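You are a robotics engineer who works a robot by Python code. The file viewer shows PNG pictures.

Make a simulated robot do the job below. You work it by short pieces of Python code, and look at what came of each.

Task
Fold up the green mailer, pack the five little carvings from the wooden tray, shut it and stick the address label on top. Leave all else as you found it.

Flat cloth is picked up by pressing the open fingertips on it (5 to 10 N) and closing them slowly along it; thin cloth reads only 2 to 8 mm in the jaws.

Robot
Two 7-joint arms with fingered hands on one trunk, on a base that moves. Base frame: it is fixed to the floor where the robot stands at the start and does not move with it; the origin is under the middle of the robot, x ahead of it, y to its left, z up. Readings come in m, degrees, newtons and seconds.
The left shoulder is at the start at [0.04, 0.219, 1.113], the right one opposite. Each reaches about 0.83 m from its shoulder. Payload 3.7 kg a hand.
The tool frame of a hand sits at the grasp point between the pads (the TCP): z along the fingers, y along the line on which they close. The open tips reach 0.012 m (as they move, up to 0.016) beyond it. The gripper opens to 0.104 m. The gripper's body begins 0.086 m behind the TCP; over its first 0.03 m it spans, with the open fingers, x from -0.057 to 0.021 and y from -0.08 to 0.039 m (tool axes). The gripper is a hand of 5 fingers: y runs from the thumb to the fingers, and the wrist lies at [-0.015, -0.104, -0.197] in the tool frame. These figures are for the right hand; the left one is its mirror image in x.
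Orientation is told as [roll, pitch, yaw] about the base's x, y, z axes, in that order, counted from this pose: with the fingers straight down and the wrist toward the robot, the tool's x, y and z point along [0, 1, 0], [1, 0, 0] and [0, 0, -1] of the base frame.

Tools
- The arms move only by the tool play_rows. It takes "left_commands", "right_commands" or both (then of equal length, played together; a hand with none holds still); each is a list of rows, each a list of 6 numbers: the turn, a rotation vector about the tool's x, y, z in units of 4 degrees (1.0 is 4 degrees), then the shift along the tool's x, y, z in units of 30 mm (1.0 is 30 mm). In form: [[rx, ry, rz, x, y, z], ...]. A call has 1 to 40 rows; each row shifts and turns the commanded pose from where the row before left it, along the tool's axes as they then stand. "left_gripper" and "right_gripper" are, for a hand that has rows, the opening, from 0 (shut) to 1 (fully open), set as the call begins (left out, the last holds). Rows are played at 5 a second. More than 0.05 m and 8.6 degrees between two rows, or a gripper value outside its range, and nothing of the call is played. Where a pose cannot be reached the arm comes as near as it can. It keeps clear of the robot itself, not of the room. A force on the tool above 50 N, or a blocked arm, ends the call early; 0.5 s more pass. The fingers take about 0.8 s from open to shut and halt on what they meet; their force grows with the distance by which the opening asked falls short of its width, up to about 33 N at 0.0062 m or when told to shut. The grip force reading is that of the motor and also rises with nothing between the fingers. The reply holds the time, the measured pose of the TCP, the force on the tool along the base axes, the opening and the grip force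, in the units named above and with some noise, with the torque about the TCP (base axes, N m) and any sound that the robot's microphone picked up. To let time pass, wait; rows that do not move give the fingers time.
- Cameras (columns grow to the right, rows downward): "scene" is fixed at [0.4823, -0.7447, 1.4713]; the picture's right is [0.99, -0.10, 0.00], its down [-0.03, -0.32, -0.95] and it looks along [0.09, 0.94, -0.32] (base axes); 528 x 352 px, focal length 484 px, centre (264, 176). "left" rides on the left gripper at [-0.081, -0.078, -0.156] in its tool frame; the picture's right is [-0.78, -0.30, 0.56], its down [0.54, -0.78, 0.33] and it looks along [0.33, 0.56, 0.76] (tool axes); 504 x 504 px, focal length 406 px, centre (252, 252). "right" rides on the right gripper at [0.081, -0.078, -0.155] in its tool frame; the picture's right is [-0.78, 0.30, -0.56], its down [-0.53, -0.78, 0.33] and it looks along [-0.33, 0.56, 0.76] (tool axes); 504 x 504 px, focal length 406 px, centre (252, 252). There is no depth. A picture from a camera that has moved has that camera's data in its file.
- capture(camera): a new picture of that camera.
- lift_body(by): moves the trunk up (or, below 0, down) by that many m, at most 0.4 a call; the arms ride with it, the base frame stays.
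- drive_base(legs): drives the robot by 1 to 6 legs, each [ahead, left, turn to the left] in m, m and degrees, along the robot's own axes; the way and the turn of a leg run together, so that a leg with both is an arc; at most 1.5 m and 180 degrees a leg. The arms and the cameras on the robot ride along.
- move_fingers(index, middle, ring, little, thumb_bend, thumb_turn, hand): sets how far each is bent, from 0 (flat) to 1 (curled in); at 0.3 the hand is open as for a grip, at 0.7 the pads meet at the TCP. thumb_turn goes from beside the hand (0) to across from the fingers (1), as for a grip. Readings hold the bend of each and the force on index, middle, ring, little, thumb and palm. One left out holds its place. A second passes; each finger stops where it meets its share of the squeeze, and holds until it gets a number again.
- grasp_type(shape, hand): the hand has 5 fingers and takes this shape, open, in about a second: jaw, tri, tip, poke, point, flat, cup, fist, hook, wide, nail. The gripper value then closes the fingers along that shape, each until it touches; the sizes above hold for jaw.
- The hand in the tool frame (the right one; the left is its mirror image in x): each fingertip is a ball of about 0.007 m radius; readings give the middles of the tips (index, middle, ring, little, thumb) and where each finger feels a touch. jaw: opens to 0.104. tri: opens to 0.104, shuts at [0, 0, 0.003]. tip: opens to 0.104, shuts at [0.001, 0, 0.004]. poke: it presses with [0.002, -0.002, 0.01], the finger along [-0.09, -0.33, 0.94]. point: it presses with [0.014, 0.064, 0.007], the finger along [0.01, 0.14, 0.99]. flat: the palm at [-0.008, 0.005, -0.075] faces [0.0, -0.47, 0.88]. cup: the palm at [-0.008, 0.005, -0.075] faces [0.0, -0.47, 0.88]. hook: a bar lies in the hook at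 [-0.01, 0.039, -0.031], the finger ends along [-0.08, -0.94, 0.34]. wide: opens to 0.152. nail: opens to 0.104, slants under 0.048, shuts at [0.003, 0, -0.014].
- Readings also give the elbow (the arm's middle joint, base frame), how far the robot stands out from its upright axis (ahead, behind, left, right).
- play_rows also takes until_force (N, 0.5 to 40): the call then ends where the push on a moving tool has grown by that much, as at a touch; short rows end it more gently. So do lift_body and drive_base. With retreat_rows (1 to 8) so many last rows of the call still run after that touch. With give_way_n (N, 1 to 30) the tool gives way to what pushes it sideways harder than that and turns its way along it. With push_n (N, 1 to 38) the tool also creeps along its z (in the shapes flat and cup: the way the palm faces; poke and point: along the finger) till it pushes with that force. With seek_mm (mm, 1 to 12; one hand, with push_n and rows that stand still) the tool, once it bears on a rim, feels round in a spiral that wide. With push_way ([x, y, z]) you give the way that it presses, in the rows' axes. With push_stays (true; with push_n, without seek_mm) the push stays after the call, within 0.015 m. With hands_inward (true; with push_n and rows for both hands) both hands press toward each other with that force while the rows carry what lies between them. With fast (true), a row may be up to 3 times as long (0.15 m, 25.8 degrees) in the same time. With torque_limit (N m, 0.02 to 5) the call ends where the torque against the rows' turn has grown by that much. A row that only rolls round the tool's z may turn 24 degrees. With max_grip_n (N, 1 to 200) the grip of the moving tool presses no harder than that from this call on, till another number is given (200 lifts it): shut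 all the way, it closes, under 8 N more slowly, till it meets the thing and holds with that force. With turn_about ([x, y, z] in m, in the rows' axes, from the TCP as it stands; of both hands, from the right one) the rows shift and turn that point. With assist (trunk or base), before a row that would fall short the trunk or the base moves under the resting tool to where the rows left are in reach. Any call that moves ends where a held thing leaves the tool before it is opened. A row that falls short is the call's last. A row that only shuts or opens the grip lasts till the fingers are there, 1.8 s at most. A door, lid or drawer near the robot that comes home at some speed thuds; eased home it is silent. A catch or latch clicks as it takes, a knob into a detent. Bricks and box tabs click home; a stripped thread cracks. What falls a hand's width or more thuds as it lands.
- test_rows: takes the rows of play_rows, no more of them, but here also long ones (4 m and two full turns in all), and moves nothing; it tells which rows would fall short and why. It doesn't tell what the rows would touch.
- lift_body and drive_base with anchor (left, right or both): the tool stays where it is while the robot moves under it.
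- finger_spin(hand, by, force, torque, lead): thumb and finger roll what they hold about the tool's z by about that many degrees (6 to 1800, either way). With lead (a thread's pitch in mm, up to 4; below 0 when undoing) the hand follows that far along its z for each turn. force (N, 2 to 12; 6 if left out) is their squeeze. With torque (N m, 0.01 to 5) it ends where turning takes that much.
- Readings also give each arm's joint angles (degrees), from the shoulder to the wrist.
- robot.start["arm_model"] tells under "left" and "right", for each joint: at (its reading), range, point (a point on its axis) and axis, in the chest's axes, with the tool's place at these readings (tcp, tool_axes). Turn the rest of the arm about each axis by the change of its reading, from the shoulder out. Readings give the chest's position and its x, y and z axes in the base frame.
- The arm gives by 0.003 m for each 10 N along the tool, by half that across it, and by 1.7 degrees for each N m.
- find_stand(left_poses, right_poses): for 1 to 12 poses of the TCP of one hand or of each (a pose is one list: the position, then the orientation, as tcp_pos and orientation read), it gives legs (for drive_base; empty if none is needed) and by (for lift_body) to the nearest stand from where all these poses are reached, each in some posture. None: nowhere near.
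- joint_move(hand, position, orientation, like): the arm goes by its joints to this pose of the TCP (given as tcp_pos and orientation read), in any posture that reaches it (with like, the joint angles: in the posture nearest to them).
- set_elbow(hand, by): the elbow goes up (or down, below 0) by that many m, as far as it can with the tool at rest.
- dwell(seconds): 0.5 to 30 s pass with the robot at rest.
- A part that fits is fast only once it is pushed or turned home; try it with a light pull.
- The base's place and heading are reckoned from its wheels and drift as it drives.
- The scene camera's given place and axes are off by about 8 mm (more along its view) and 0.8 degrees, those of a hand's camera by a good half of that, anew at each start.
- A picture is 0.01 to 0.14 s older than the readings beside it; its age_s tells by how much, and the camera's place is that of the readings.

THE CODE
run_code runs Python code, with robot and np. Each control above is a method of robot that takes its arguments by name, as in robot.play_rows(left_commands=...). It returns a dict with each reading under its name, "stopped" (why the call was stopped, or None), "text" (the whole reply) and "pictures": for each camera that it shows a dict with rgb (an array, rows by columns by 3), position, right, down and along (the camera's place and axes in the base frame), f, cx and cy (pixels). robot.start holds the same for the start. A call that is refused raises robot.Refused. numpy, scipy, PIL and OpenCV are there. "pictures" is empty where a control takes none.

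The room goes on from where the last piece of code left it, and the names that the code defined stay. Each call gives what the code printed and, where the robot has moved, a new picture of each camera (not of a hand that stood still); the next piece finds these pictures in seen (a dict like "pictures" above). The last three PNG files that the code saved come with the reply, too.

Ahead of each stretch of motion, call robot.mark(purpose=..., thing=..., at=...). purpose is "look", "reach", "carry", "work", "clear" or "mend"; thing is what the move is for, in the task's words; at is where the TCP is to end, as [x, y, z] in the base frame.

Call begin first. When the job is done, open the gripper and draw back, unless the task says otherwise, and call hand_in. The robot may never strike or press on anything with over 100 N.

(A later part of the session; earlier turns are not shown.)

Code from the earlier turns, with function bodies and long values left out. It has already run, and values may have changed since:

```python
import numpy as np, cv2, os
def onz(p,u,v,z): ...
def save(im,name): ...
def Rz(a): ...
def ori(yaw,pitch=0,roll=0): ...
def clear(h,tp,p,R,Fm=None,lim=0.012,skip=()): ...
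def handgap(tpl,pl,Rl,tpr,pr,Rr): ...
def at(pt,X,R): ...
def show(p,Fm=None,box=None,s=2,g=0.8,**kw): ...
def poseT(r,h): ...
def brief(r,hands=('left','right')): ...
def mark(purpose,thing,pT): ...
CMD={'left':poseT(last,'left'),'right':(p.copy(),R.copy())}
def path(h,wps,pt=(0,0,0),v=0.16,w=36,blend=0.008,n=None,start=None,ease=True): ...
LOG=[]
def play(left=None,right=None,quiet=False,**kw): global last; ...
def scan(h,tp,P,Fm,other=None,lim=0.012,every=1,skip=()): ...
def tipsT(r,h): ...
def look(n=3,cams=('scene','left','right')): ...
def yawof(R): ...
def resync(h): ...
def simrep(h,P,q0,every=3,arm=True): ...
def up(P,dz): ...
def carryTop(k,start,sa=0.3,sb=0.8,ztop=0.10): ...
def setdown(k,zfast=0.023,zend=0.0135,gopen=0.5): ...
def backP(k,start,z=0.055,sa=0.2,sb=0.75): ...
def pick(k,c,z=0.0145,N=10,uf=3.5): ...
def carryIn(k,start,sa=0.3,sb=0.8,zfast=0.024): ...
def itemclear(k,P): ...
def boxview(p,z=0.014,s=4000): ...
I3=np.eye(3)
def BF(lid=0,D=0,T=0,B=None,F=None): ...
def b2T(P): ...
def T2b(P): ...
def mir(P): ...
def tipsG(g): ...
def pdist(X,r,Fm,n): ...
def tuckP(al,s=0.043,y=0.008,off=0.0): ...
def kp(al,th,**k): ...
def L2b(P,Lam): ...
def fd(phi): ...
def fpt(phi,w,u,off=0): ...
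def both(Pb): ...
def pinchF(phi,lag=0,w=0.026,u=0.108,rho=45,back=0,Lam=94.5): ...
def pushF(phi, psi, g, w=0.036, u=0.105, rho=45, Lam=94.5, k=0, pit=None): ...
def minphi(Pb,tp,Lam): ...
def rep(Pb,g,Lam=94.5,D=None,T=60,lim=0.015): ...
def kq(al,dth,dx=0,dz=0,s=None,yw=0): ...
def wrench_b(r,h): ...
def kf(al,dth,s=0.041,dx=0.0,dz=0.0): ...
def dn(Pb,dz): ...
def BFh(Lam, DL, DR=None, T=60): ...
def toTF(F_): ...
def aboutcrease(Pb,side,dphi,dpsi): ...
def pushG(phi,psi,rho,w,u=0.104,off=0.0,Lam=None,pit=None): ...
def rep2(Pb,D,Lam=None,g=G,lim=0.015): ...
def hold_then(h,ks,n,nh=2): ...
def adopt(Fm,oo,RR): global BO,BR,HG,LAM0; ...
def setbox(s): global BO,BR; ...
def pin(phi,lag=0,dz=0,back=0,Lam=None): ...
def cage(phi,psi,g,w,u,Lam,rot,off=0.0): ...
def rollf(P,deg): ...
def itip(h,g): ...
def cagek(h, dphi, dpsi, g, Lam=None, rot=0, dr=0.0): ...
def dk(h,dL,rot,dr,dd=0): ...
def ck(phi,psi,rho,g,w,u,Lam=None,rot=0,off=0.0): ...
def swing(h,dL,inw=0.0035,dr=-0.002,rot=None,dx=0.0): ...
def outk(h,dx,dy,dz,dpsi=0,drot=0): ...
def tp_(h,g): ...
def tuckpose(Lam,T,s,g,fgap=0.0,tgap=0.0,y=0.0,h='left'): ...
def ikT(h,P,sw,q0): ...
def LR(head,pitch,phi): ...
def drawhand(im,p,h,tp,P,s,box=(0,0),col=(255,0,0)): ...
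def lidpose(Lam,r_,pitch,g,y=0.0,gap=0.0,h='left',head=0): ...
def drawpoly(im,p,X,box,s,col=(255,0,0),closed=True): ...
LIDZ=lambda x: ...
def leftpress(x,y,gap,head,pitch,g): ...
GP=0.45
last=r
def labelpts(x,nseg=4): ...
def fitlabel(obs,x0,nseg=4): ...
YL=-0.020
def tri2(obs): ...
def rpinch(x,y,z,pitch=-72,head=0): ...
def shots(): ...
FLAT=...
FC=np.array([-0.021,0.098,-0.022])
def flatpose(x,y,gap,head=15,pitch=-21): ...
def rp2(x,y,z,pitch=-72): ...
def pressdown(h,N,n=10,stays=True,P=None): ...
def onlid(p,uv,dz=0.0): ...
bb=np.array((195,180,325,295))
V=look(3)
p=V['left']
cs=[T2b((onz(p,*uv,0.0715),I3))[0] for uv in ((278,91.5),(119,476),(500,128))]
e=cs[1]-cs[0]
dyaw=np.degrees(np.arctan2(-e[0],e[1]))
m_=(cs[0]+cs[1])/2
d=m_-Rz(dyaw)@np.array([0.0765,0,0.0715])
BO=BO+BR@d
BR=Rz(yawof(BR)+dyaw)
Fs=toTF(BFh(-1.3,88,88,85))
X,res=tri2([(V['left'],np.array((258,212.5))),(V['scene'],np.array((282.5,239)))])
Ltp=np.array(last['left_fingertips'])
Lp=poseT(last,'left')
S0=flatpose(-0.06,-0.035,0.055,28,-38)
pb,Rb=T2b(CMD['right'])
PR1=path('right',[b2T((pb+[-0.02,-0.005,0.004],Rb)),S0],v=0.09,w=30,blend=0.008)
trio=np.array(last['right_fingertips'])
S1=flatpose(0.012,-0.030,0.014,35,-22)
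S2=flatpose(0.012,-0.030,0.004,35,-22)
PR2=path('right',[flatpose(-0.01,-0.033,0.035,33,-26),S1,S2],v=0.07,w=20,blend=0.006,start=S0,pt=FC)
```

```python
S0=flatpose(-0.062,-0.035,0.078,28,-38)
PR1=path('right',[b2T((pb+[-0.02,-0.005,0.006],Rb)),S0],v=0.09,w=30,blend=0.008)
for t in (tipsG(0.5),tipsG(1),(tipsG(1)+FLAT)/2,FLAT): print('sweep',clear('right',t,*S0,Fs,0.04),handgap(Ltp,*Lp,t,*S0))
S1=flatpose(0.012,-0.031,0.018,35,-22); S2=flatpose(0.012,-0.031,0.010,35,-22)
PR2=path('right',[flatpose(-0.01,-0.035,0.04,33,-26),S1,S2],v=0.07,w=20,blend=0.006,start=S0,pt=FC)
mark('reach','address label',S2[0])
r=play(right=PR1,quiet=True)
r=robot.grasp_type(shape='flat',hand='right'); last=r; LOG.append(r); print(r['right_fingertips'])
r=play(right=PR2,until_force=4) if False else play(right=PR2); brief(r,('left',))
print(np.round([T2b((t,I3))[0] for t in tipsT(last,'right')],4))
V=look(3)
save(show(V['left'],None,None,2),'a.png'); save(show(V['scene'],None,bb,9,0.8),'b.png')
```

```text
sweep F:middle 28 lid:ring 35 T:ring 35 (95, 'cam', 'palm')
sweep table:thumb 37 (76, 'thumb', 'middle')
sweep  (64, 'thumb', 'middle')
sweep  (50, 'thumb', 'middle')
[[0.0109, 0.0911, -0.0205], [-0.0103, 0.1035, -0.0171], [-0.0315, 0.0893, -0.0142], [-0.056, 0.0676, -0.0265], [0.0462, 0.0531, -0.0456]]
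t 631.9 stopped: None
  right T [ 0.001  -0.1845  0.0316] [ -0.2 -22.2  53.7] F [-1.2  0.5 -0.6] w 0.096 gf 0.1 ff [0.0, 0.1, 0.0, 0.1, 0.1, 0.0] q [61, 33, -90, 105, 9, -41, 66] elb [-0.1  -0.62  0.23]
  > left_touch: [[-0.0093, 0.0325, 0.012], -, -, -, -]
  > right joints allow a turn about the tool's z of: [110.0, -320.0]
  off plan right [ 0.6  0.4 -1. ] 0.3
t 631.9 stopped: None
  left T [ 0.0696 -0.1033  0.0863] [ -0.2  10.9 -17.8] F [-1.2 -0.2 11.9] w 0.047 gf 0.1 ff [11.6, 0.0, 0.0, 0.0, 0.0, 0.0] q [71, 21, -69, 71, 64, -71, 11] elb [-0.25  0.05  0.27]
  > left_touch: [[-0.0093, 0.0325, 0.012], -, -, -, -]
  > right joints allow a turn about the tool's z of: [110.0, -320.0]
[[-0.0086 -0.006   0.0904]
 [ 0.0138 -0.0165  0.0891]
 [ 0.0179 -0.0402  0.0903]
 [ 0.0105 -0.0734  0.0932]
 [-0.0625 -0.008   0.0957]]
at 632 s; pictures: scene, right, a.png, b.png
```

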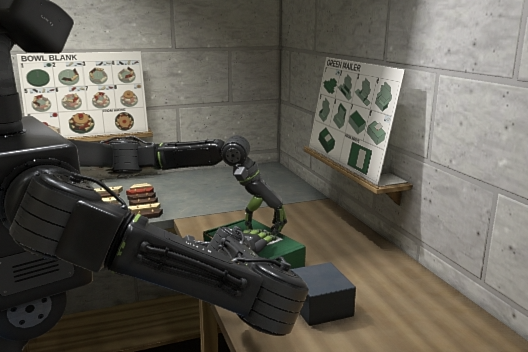

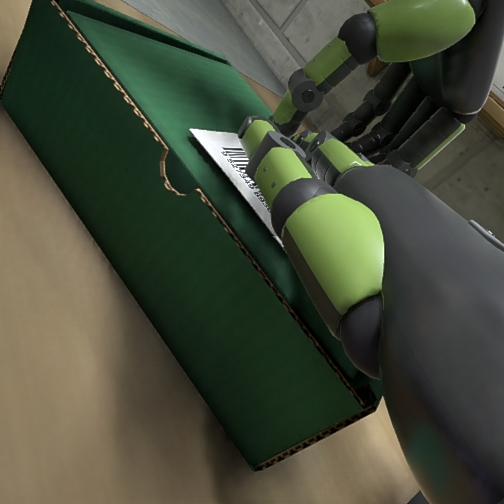

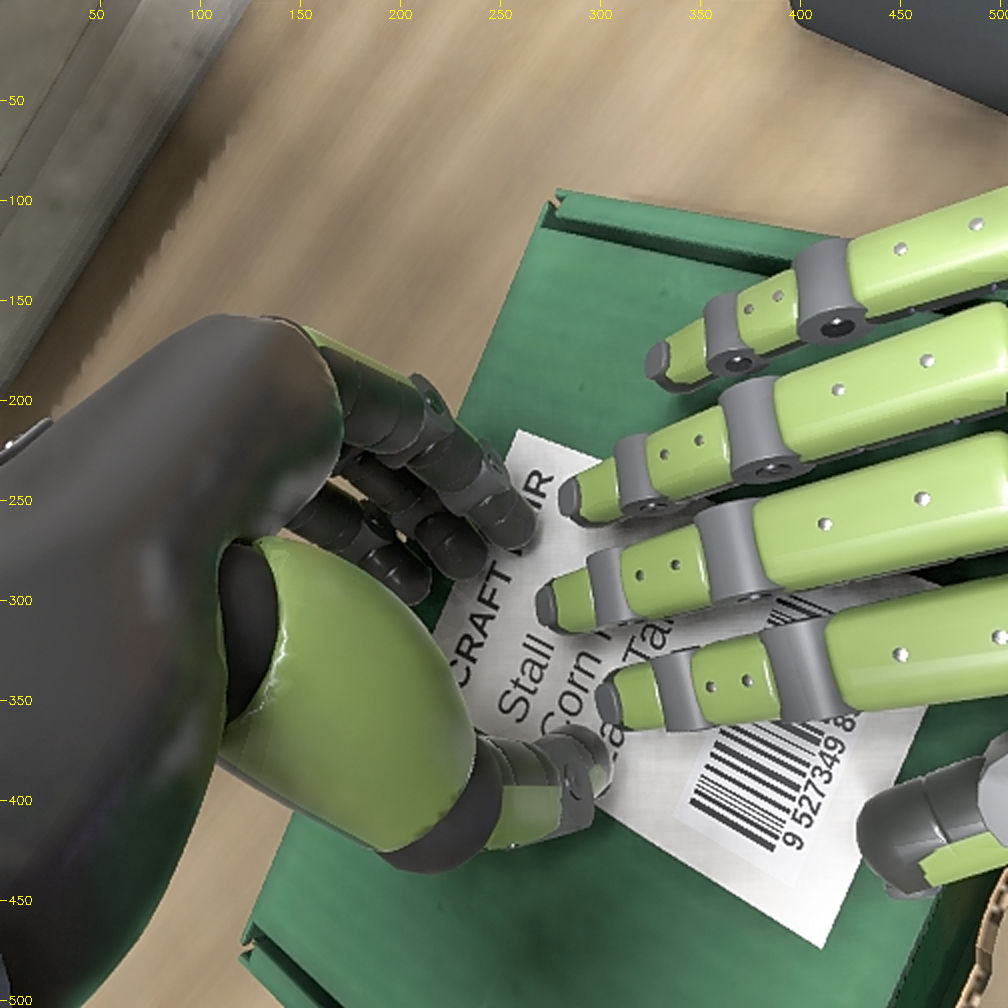

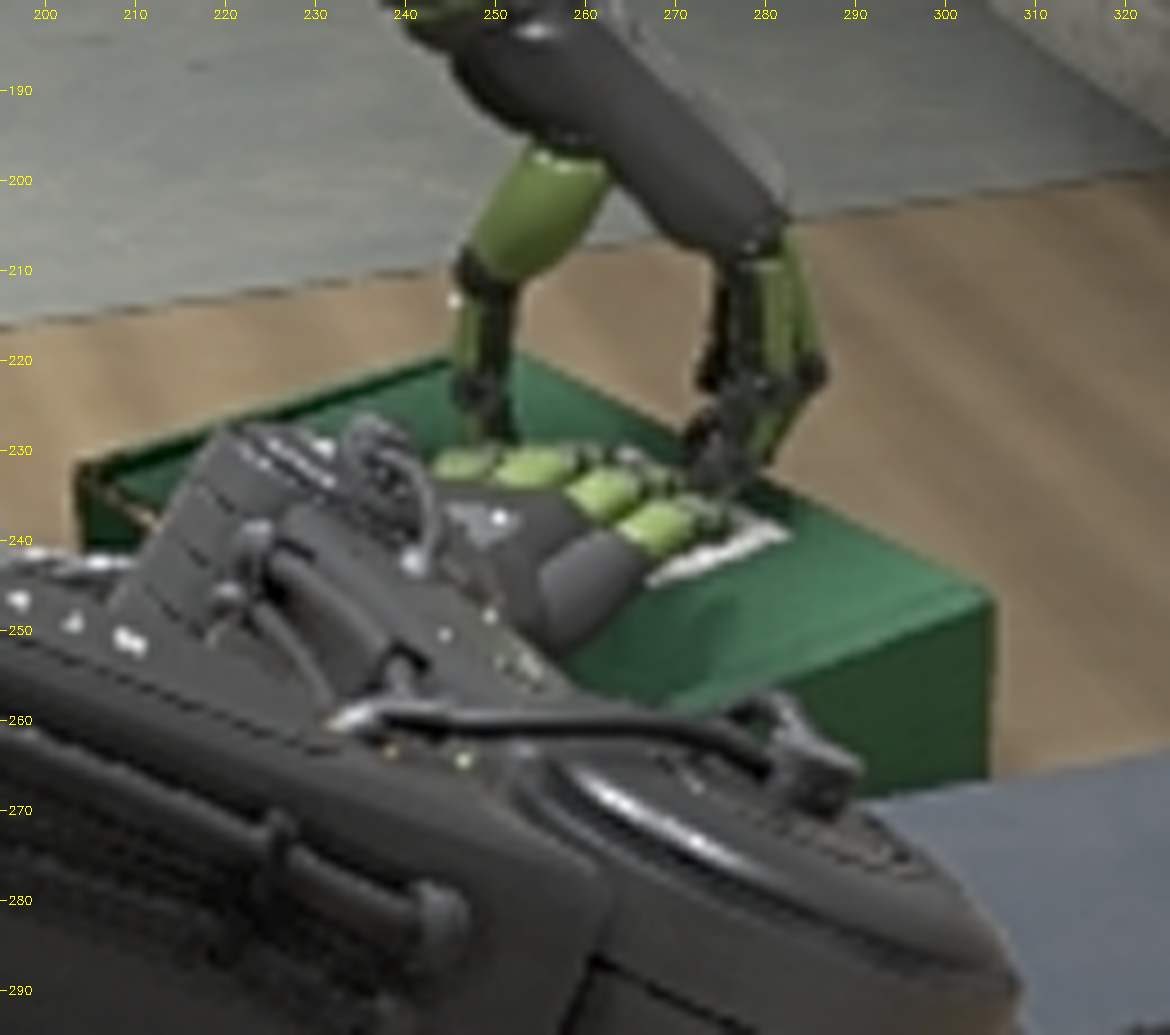

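```python
mark('work','address label',flatpose(0.012,-0.031,0,35,-22)[0])
r=pressdown('right',10,11); print(wrench_b(r,'right')); brief(r,('left',))
print(np.round([T2b((t,I3))[0] for t in tipsT(last,'right')],4))
V=look(3,('left','right'))
save(show(V['left'],None,None,2),'a.png'); save(show(V['right'],None,(100,60,400,360),3,0.8),'b.png')
```

```text
t 634.6 stopped: None
  right T [ 0.0029 -0.1826  0.0108] [ -0.1 -24.   53.6] F [-0.7 -0.3  9.8] w 0.0 gf 0.0 ff [4.7, 2.8, 1.8, 0.0, 0.1, 0.1] q [56, 32, -88, 102, 3, -38, 67] elb [-0.11 -0.62  0.21]
  > left_mean force: [-0.58, 0.25, 11.43]
  > left_touch: [[-0.009, 0.0323, 0.0126], -, -, -, -]
  > right_mean force: [0.12, -0.41, 4.34]
  > right_touch: [[0.0124, 0.0959, -0.0222], [-0.0101, 0.1052, -0.0154], [-0.0324, 0.0961, -0.0201], -, -]
  > right joints allow a turn about the tool's z of: [130.0, -320.0]
  off plan right [  2.5   2.3 -21.8] 2.0
(array([-0.7751, -0.096 ,  9.8   ]), array([ 0.4542, -0.6249, -0.06  ]), array([-0.0646, -0.0598,  0.0103]))
t 634.6 stopped: None
  left T [ 0.0701 -0.103   0.0859] [ -0.1  10.9 -17.7] F [ 0.5  0.3 12.2] w 0.0476 gf 0.0 ff [12.4, 0.0, 0.1, 0.0, 0.0, 0.1] q [71, 21, -69, 70, 64, -71, 11] elb [-0.25  0.05  0.27]
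  > left_mean force: [-0.58, 0.25, 11.43]
  > left_touch: [[-0.009, 0.0323, 0.0126], -, -, -, -]
  > right_mean force: [0.12, -0.41, 4.34]
  > right_touch: [[0.0124, 0.0959, -0.0222], [-0.0101, 0.1052, -0.0154], [-0.0324, 0.0961, -0.0201], -, -]
  > right joints allow a turn about the tool's z of: [130.0, -320.0]
[[-0.0066 -0.0048  0.074 ]
 [ 0.0146 -0.0171  0.0736]
 [ 0.0197 -0.0412  0.0724]
 [ 0.0114 -0.0736  0.074 ]
 [-0.0616 -0.0081  0.076 ]]
at 635 s; pictures: scene, right, a.png, b.png
```

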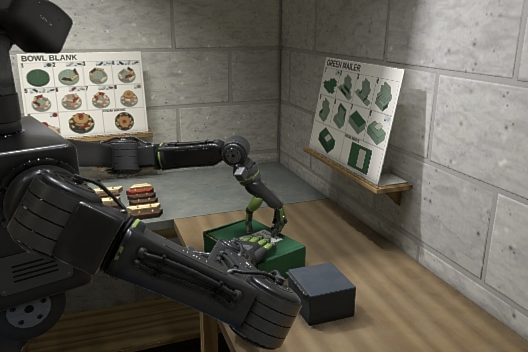

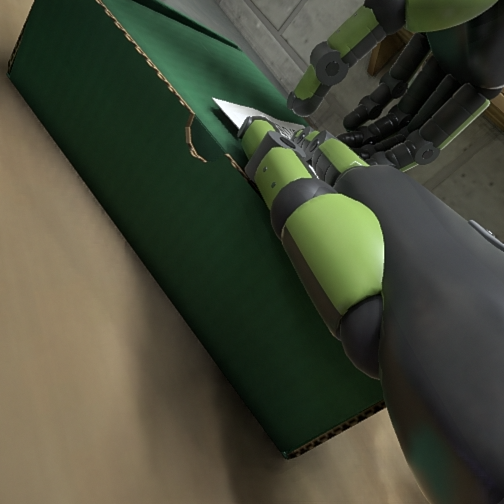

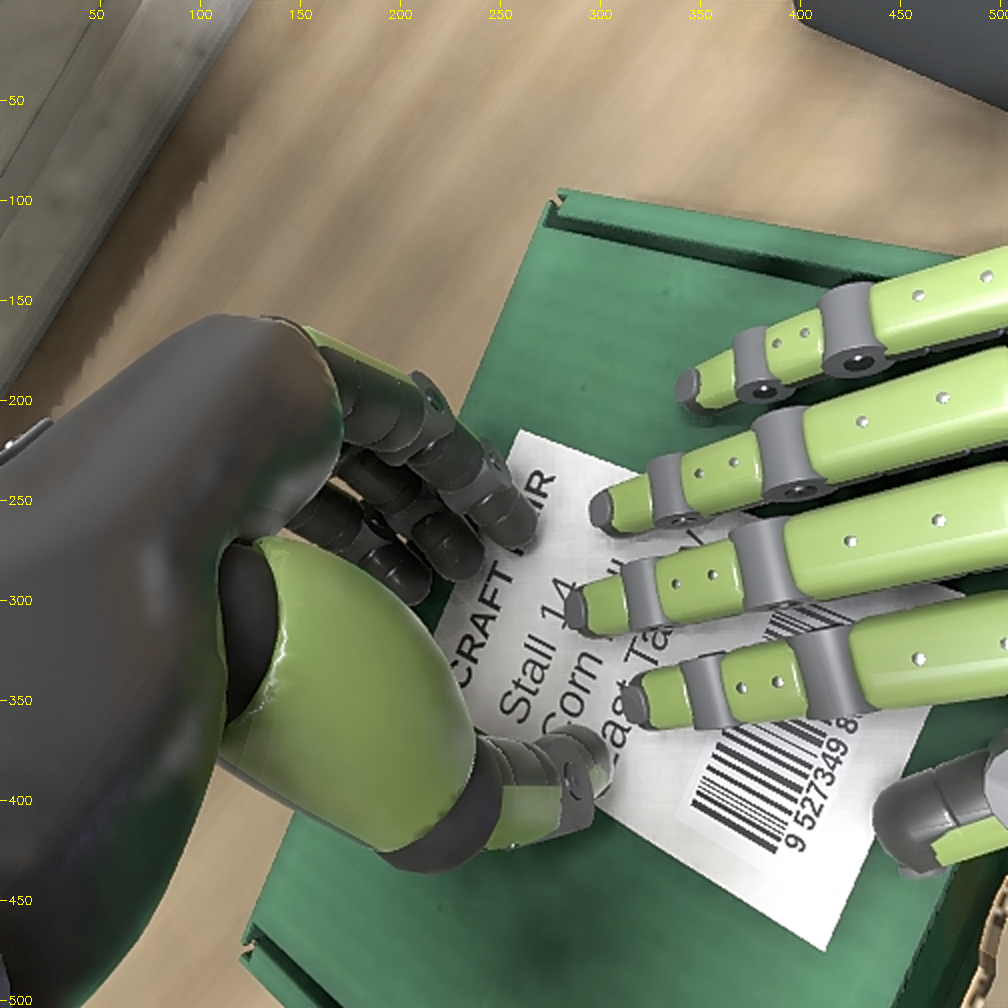

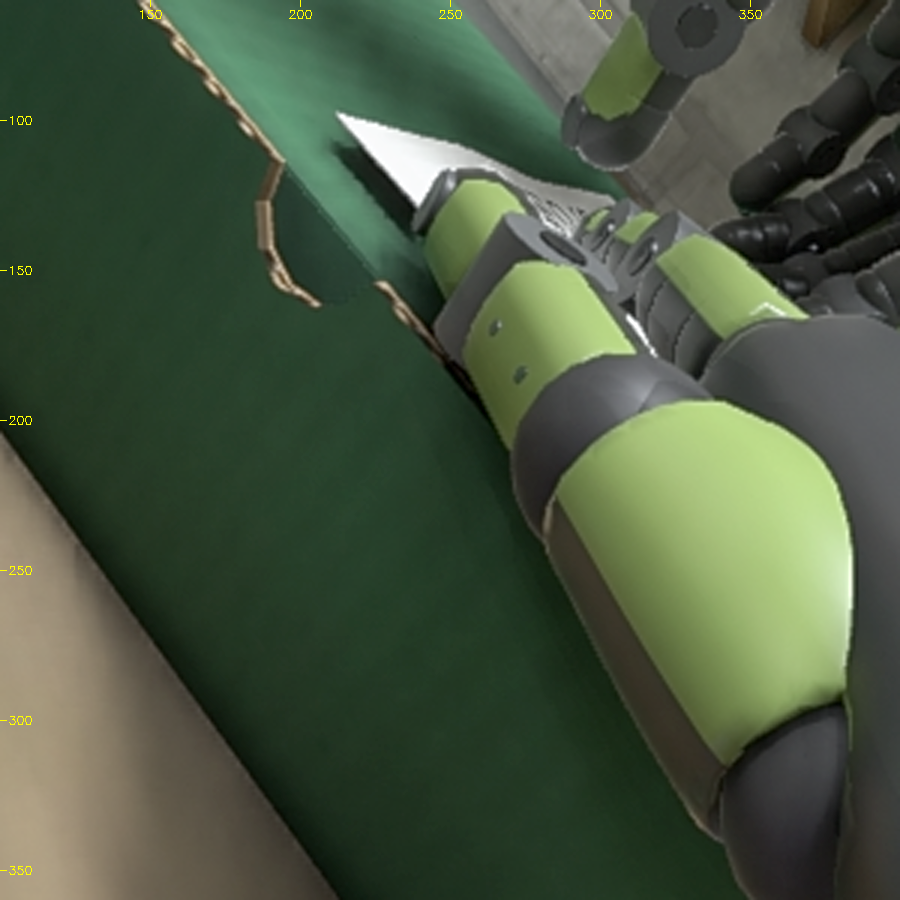

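```python
zc=T2b((CMD['right'][0]+CMD['right'][1]@FC,I3))[0][2]
def fp(x,y,head,pitch,z=None): return b2T(at(FC,(x,y,zc if z is None else z),ori(head,pitch)))
PS=path('right',[fp(0.006,-0.031,34,-16.5),fp(-0.015,-0.028,30,-16.5),fp(-0.045,-0.019,22,-16.5)],pt=FC,v=0.025,w=12,blend=0.003); PS=PS+[PS[-1]]*4; print(len(PS))
mark('work','address label',PS[-1][0])
r=pressdown('right',8,P=PS); print(wrench_b(r,'right')); brief(r,('left',))
print(np.round([T2b((t,I3))[0] for t in tipsT(last,'right')],4))
V=look(3)
im=show(V['left'],Fs,None,2); save(im,'a.png'); save(show(V['right'],None,None,2,0.8),'b.png'); save(show(V['scene'],None,bb,9,0.8),'c.png')
```

```text
20
t 638.9 stopped: None
  right T [-0.0687 -0.1769  0.0182] [ -0.1 -17.7  40. ] F [ 1.1 -0.6  5.1] w 0.0959 gf 0.1 ff [0.1, 5.1, 0.5, 0.0, 0.1, 0.1] q [52, 24, -89, 114, 1, -70, 75] elb [-0.12 -0.58  0.18]
  > left_mean force: [-1.01, -0.05, 12.18]
  > left_touch: [[-0.0092, 0.0318, 0.0125], -, -, -, -]
  > right_mean force: [1.74, 0.16, 7.08]
  > right_touch: [-, [-0.0105, 0.1056, -0.0163], [-0.0327, 0.0971, -0.0191], -, -]
  > right joints allow a turn about the tool's z of: [70.0, -80.0]
  off plan right [3.1 1.9 3.7] 1.3
(array([ 0.8471, -0.9014,  5.1   ]), array([ 0.1742, -0.4687, -0.14  ]), array([-0.1307, -0.0316,  0.0177]))
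t 638.9 stopped: None
  left T [ 0.0695 -0.1029  0.0862] [ -0.2  10.9 -17.7] F [-0.7  0.7 12.6] w 0.0473 gf 0.1 ff [12.3, 0.1, 0.0, 0.0, 0.1, 0.1] q [71, 21, -69, 70, 64, -71, 11] elb [-0.25  0.05  0.28]
  > left_mean force: [-1.01, -0.05, 12.18]
  > left_touch: [[-0.0092, 0.0318, 0.0125], -, -, -, -]
  > right_mean force: [1.74, 0.16, 7.08]
  > right_touch: [-, [-0.0105, 0.1056, -0.0163], [-0.0327, 0.0971, -0.0191], -, -]
  > right joints allow a turn about the tool's z of: [70.0, -80.0]
[[-0.0587  0.0105  0.0712]
 [-0.0377 -0.0064  0.0708]
 [-0.0374 -0.0303  0.0722]
 [-0.0539 -0.0604  0.0751]
 [-0.1091  0.0205  0.0795]]
at 639 s; pictures: scene, right, a.png, b.png, c.png
```

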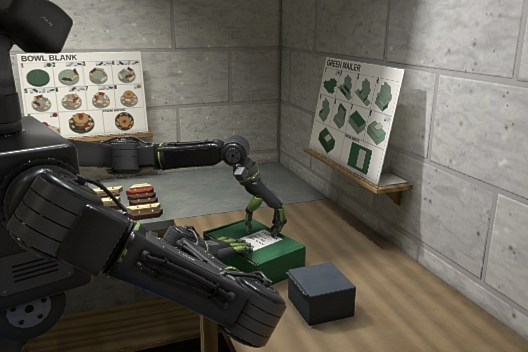

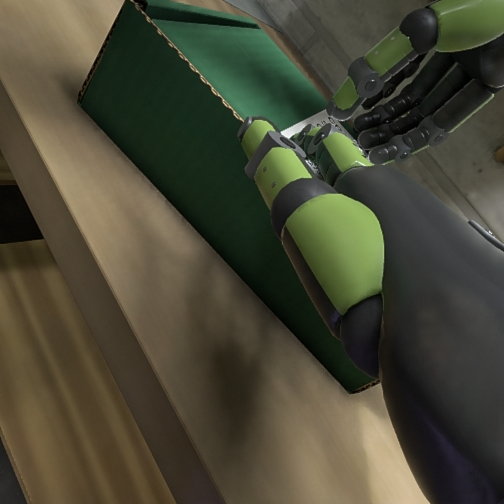

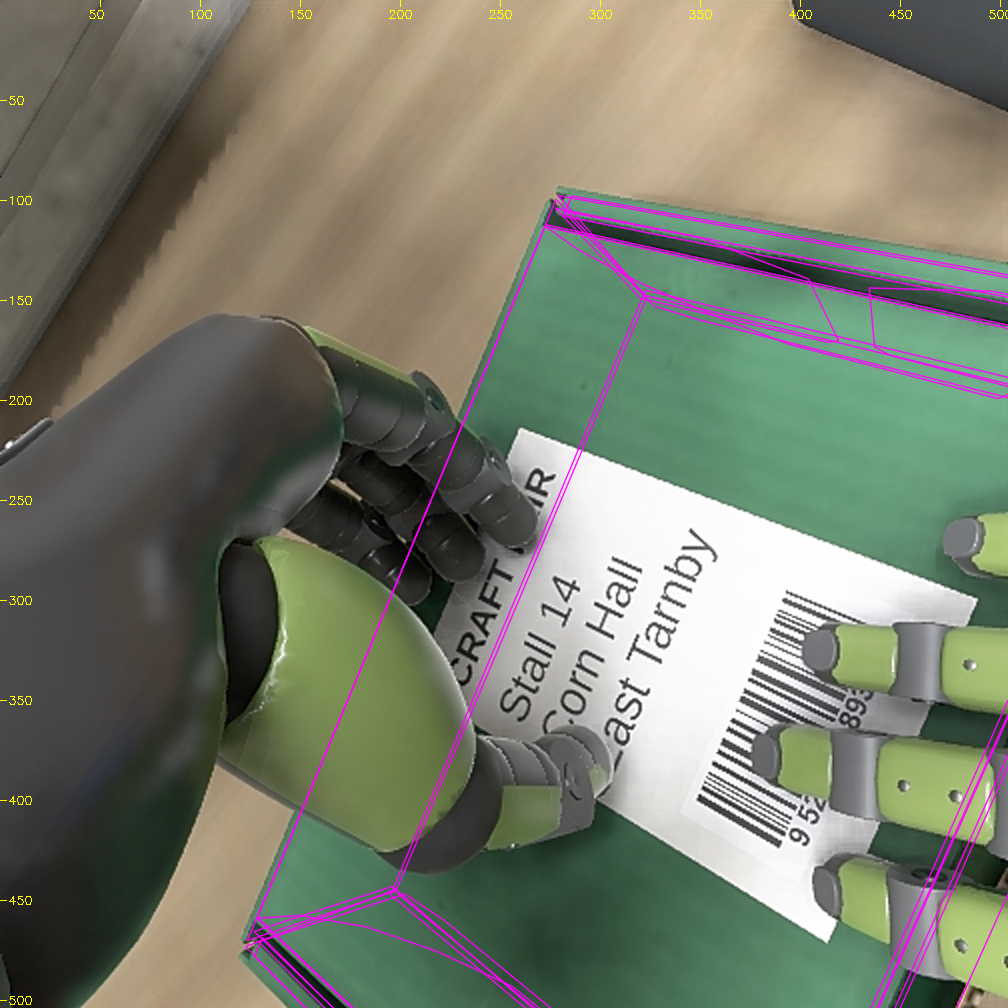

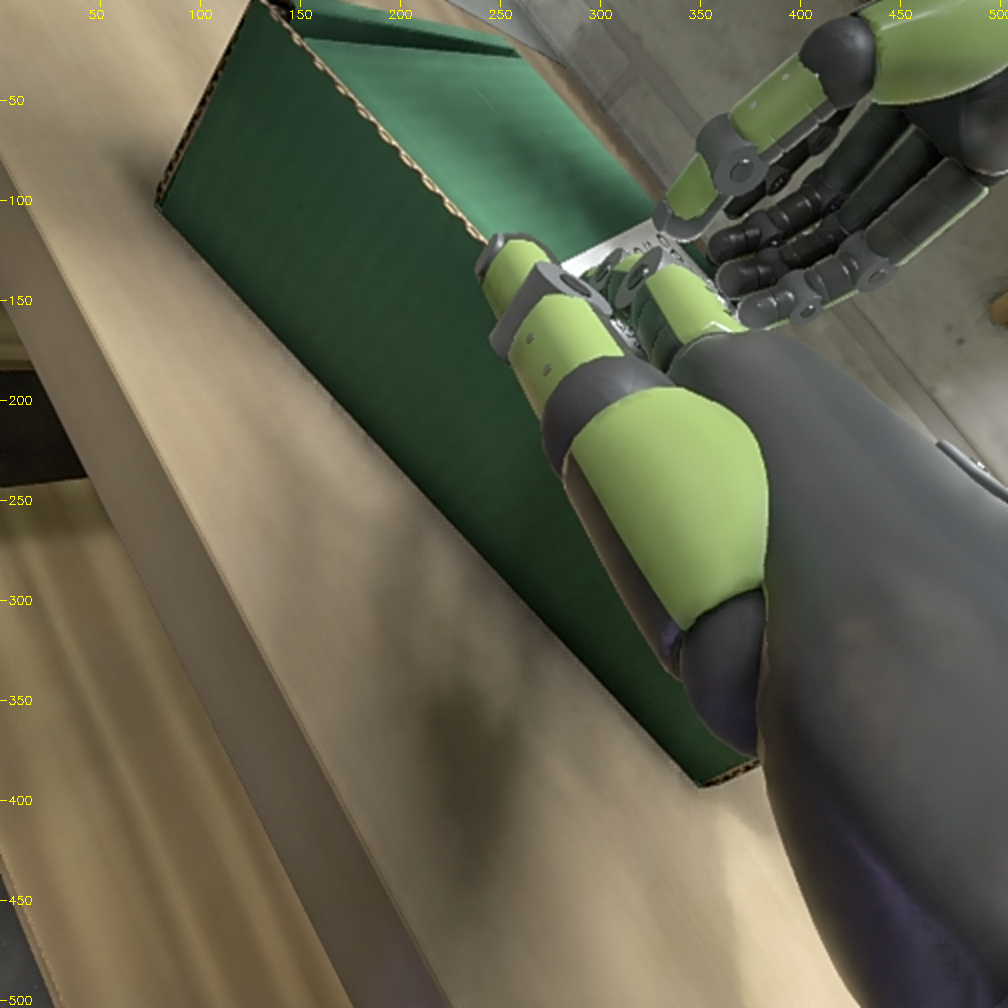

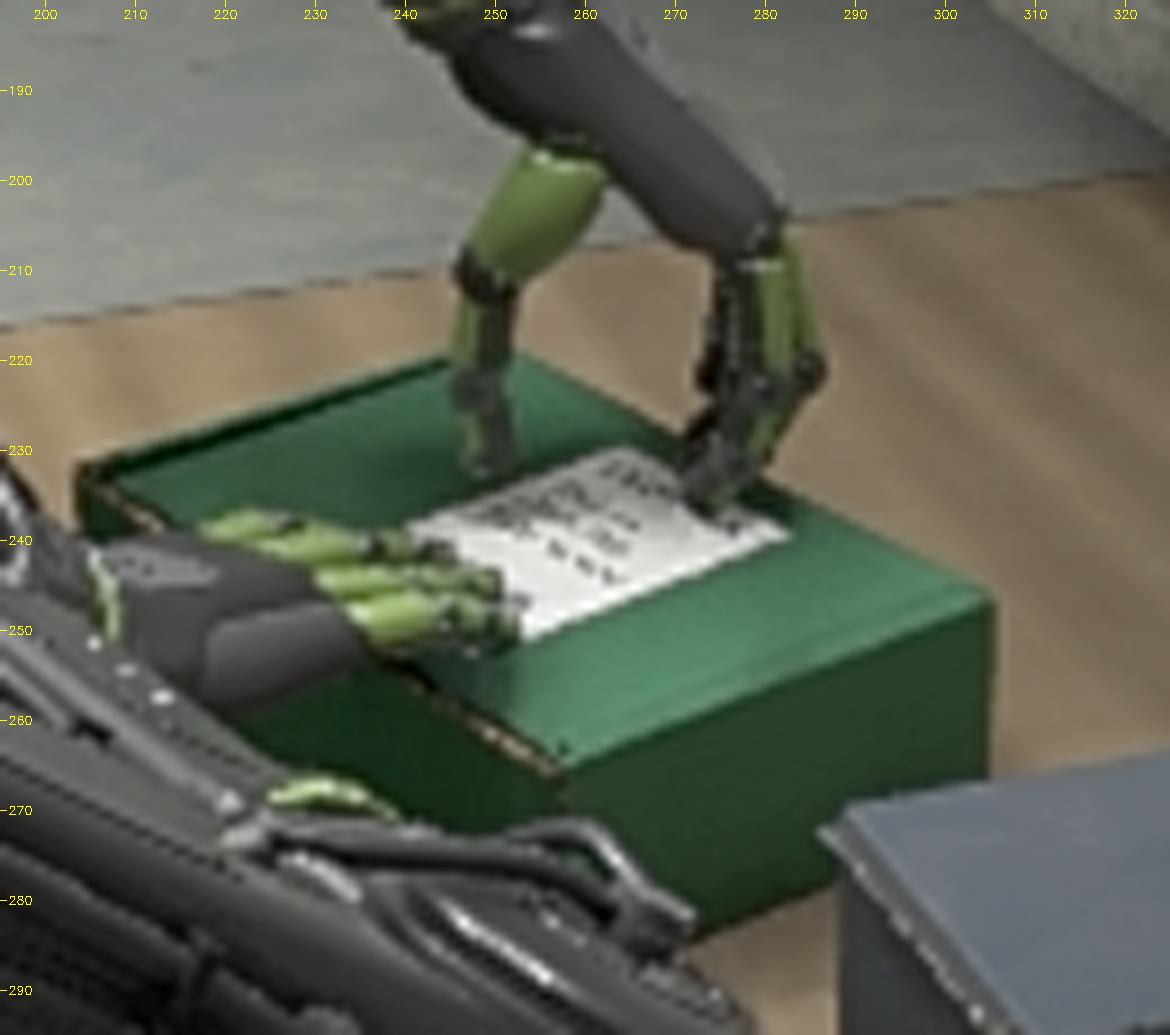

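```python
resync('left')
LA=leftpress(0.02,0.10,0.11,-35,10,GP)
PL=path('left',[up(CMD['left'],0.025),LA],v=0.10,blend=0.01); print(len(PL))
FL=np.array(last['right_fingertips'])
for x in (-0.045,0.0,0.05): print(handgap(tp_('left',1),*LA,FLAT,*fp(x,-0.012,18,-19)))
scan('left',tp_('left',GP),PL,None,other=(FLAT,poseT(last,'right')),lim=0.02,every=2)
mark('clear','address label',LA[0])
r=play(left=PL); brief(r,('right',))
V=look(3)
save(show(V['left'],None,None,2),'a.png'); save(show(V['right'],None,(200,60,400,220),6,0.8),'b.png'); save(show(V['scene'],None,bb,9,0.8),'c.png')
```

```text
12
(149, 'index', 'index')
(127, 'index', 'index')
(111, 'index', 'index')
t 641.6 stopped: None
  left T [0.0032 0.0021 0.1922] [  0.1  11.4 -16.5] F [ 0.1  0.5 -0.4] w 0.0475 gf 0.0 ff [0.0, 0.0, 0.0, 0.0, 0.1, 0.1] q [77, 39, -62, 86, 74, -83, 8] elb [-0.32  0.13  0.32]
  > right_touch: [[0.0124, 0.0937, -0.0193], [-0.0105, 0.1058, -0.0155], -, -, -]
  > left joints allow a turn about the tool's z of: [80.0, -140.0]
  off plan left [-0.2  0.4 -4.6] 1.4
t 641.6 stopped: None
  right T [-0.0697 -0.1752  0.0194] [ -0.2 -18.2  40.1] F [ 1.2 -1.7  7.6] w 0.0 gf 0.1 ff [1.3, 6.7, 0.0, 0.0, 0.0, 0.0] q [52, 24, -89, 114, 0, -71, 75] elb [-0.12 -0.58  0.19]
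  > right_touch: [[0.0124, 0.0937, -0.0193], [-0.0105, 0.1058, -0.0155], -, -, -]
  > left joints allow a turn about the tool's z of: [80.0, -140.0]
at 642 s; pictures: scene, right, left, a.png, b.png, c.png
```

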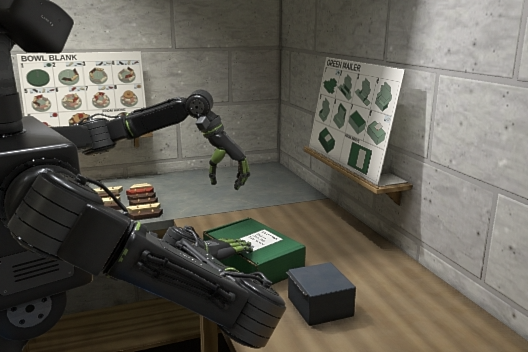

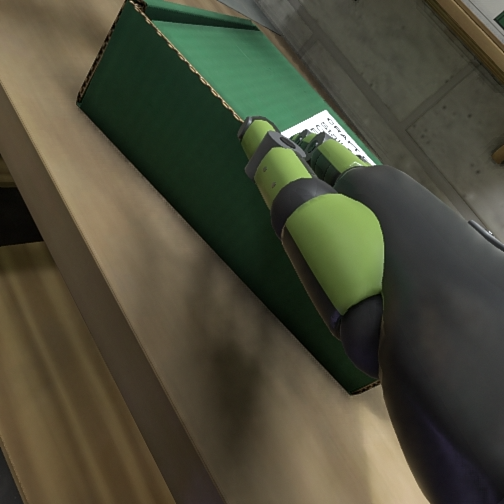

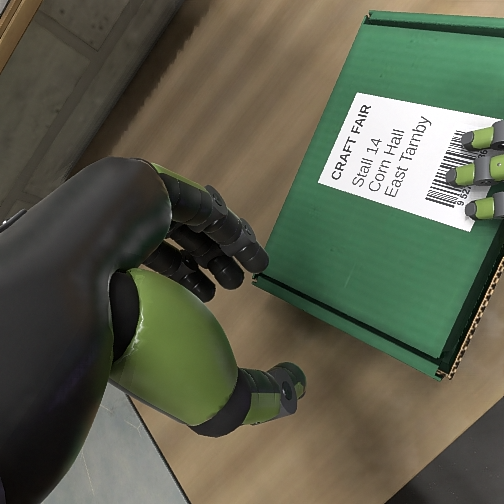

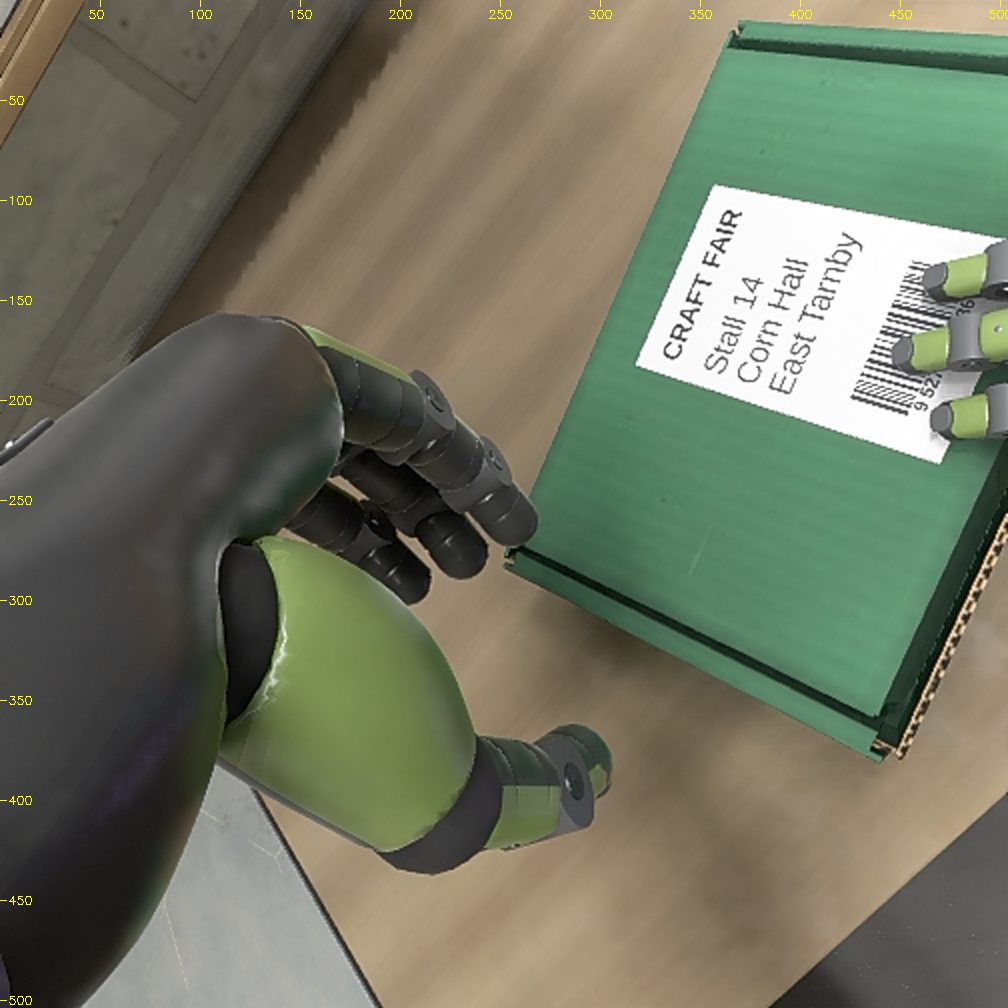

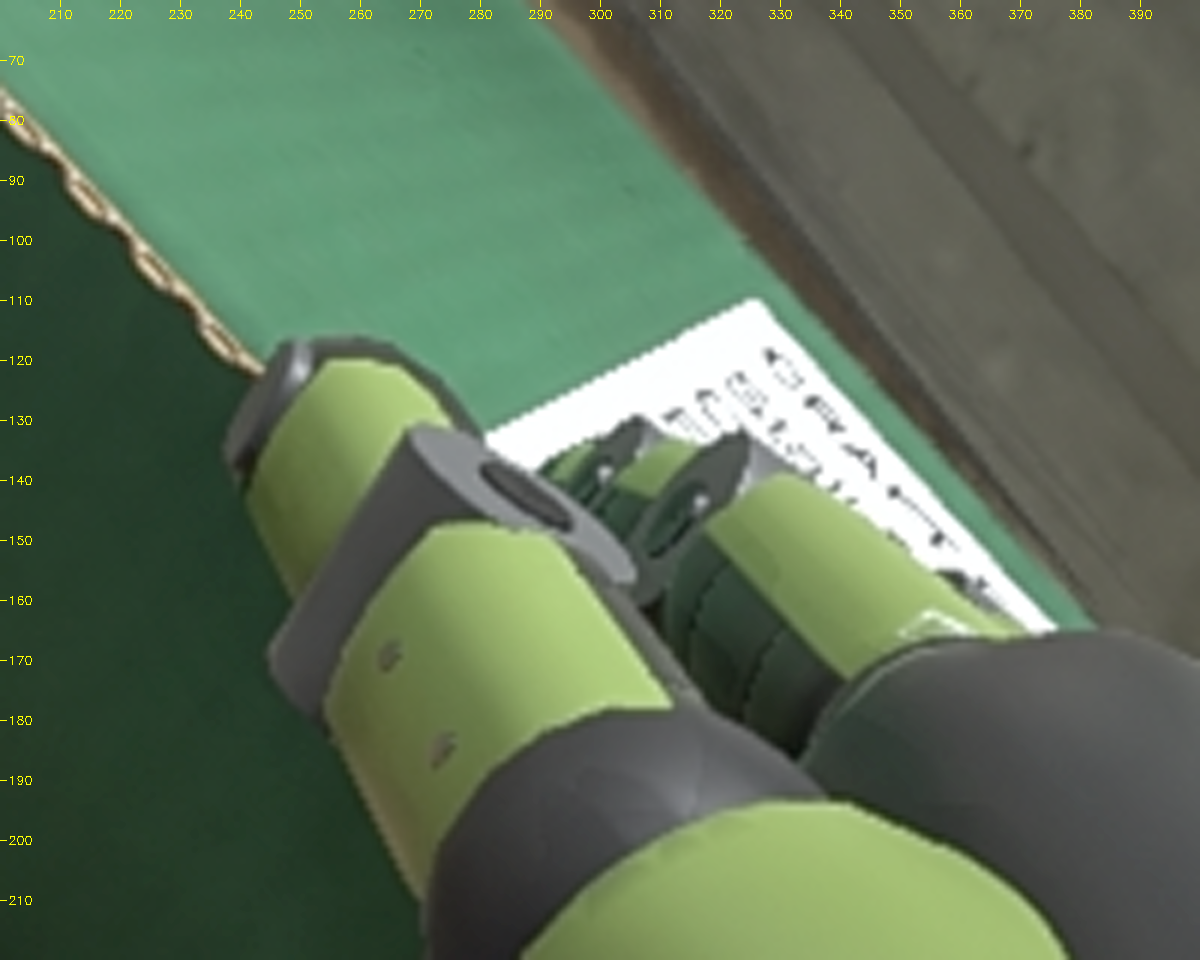

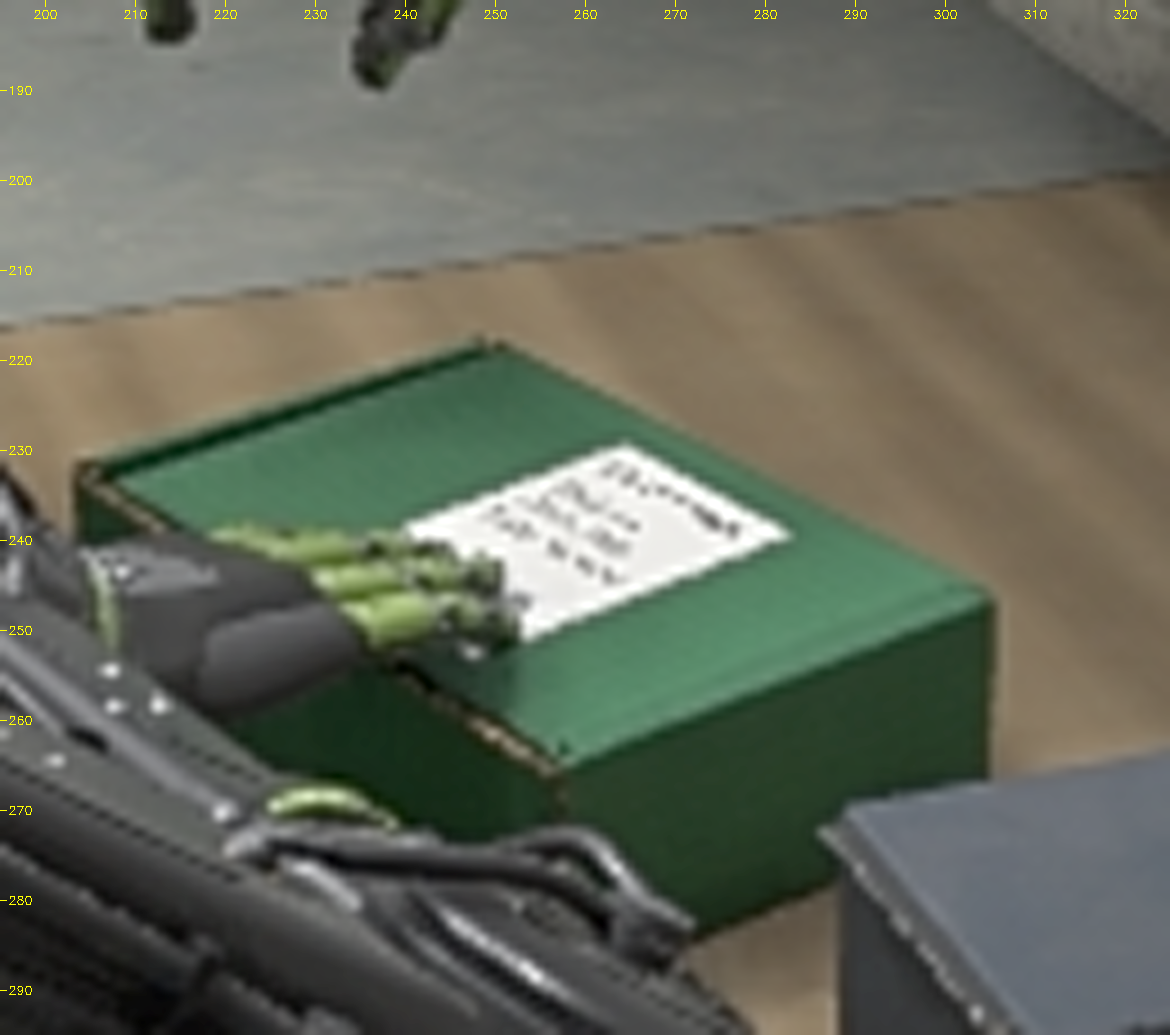

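```python
zc=T2b((CMD['right'][0]+CMD['right'][1]@FC,I3))[0][2]
PS=path('right',[fp(-0.036,-0.016,21,-15),fp(0.0,-0.012,18,-15.5),fp(0.02,-0.012,17,-20),fp(0.048,-0.012,17,-21)],pt=FC,v=0.03,w=12,blend=0.003); PS=PS+[PS[-1]]*4; print(len(PS))
Q=simrep('right',PS,np.array(last['right_joint angles']),every=8)
mark('work','address label',PS[-1][0])
r=pressdown('right',9,P=PS,stays=False); print(wrench_b(r,'right'))
print(np.round([T2b((t,I3))[0] for t in tipsT(last,'right')],4))
V=look(3)
im=show(V['left'],None,None,2); save(im,'a.png'); save(show(V['right'],None,None,2,0.8),'b.png'); save(show(V['scene'],None,bb,9,0.8),'c.png')
```

```text
23
   0 [52, 24, -89, 114, 0, -71, 75] m 30 err 3 ('table', 123, array([-0.12, -0.58,  0.18]))
   8 [55, 19, -86, 105, 7, -70, 73] m 39 err 0 ('table', 128, array([-0.11, -0.55,  0.19]))
   16 [55, 17, -86, 95, 1, -62, 75] m 40 err 0 ('table', 100, array([-0.11, -0.54,  0.18]))
   22 [55, 16, -86, 94, 1, -61, 75] m 39 err 0 ('table', 99, array([-0.11, -0.54,  0.19]))
t 646.4 stopped: None
  right T [ 0.0145 -0.1292  0.0135] [  0.2 -22.7  35.6] F [-3.  -1.1  6.9] w 0.0 gf 0.1 ff [0.9, 6.9, 0.0, 0.0, 0.0, 0.0] q [53, 17, -84, 94, -2, -61, 75] elb [-0.12 -0.54  0.18]
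  > left_mean force: [0.09, 0.09, 0.17]
  > right_mean force: [-2.3, -1.78, 7.35]
  > right_touch: [[0.0126, 0.0945, -0.0203], [-0.0111, 0.1048, -0.0165], -, -, -]
  > right joints allow a turn about the tool's z of: [90.0, -70.0]
  off plan right [0.3 3.8 5.6] 1.7
(array([-3.1604, -0.1078,  6.9   ]), array([ 0.1693, -0.846 ,  0.02  ]), array([-0.0366, -0.0129,  0.013 ]))
[[ 0.0359  0.0215  0.0741]
 [ 0.0532  0.0042  0.0732]
 [ 0.0513 -0.0207  0.0764]
 [ 0.0329 -0.0492  0.0752]
 [-0.0164  0.0355  0.0782]]
at 646 s; pictures: scene, right, a.png, b.png, c.png
```

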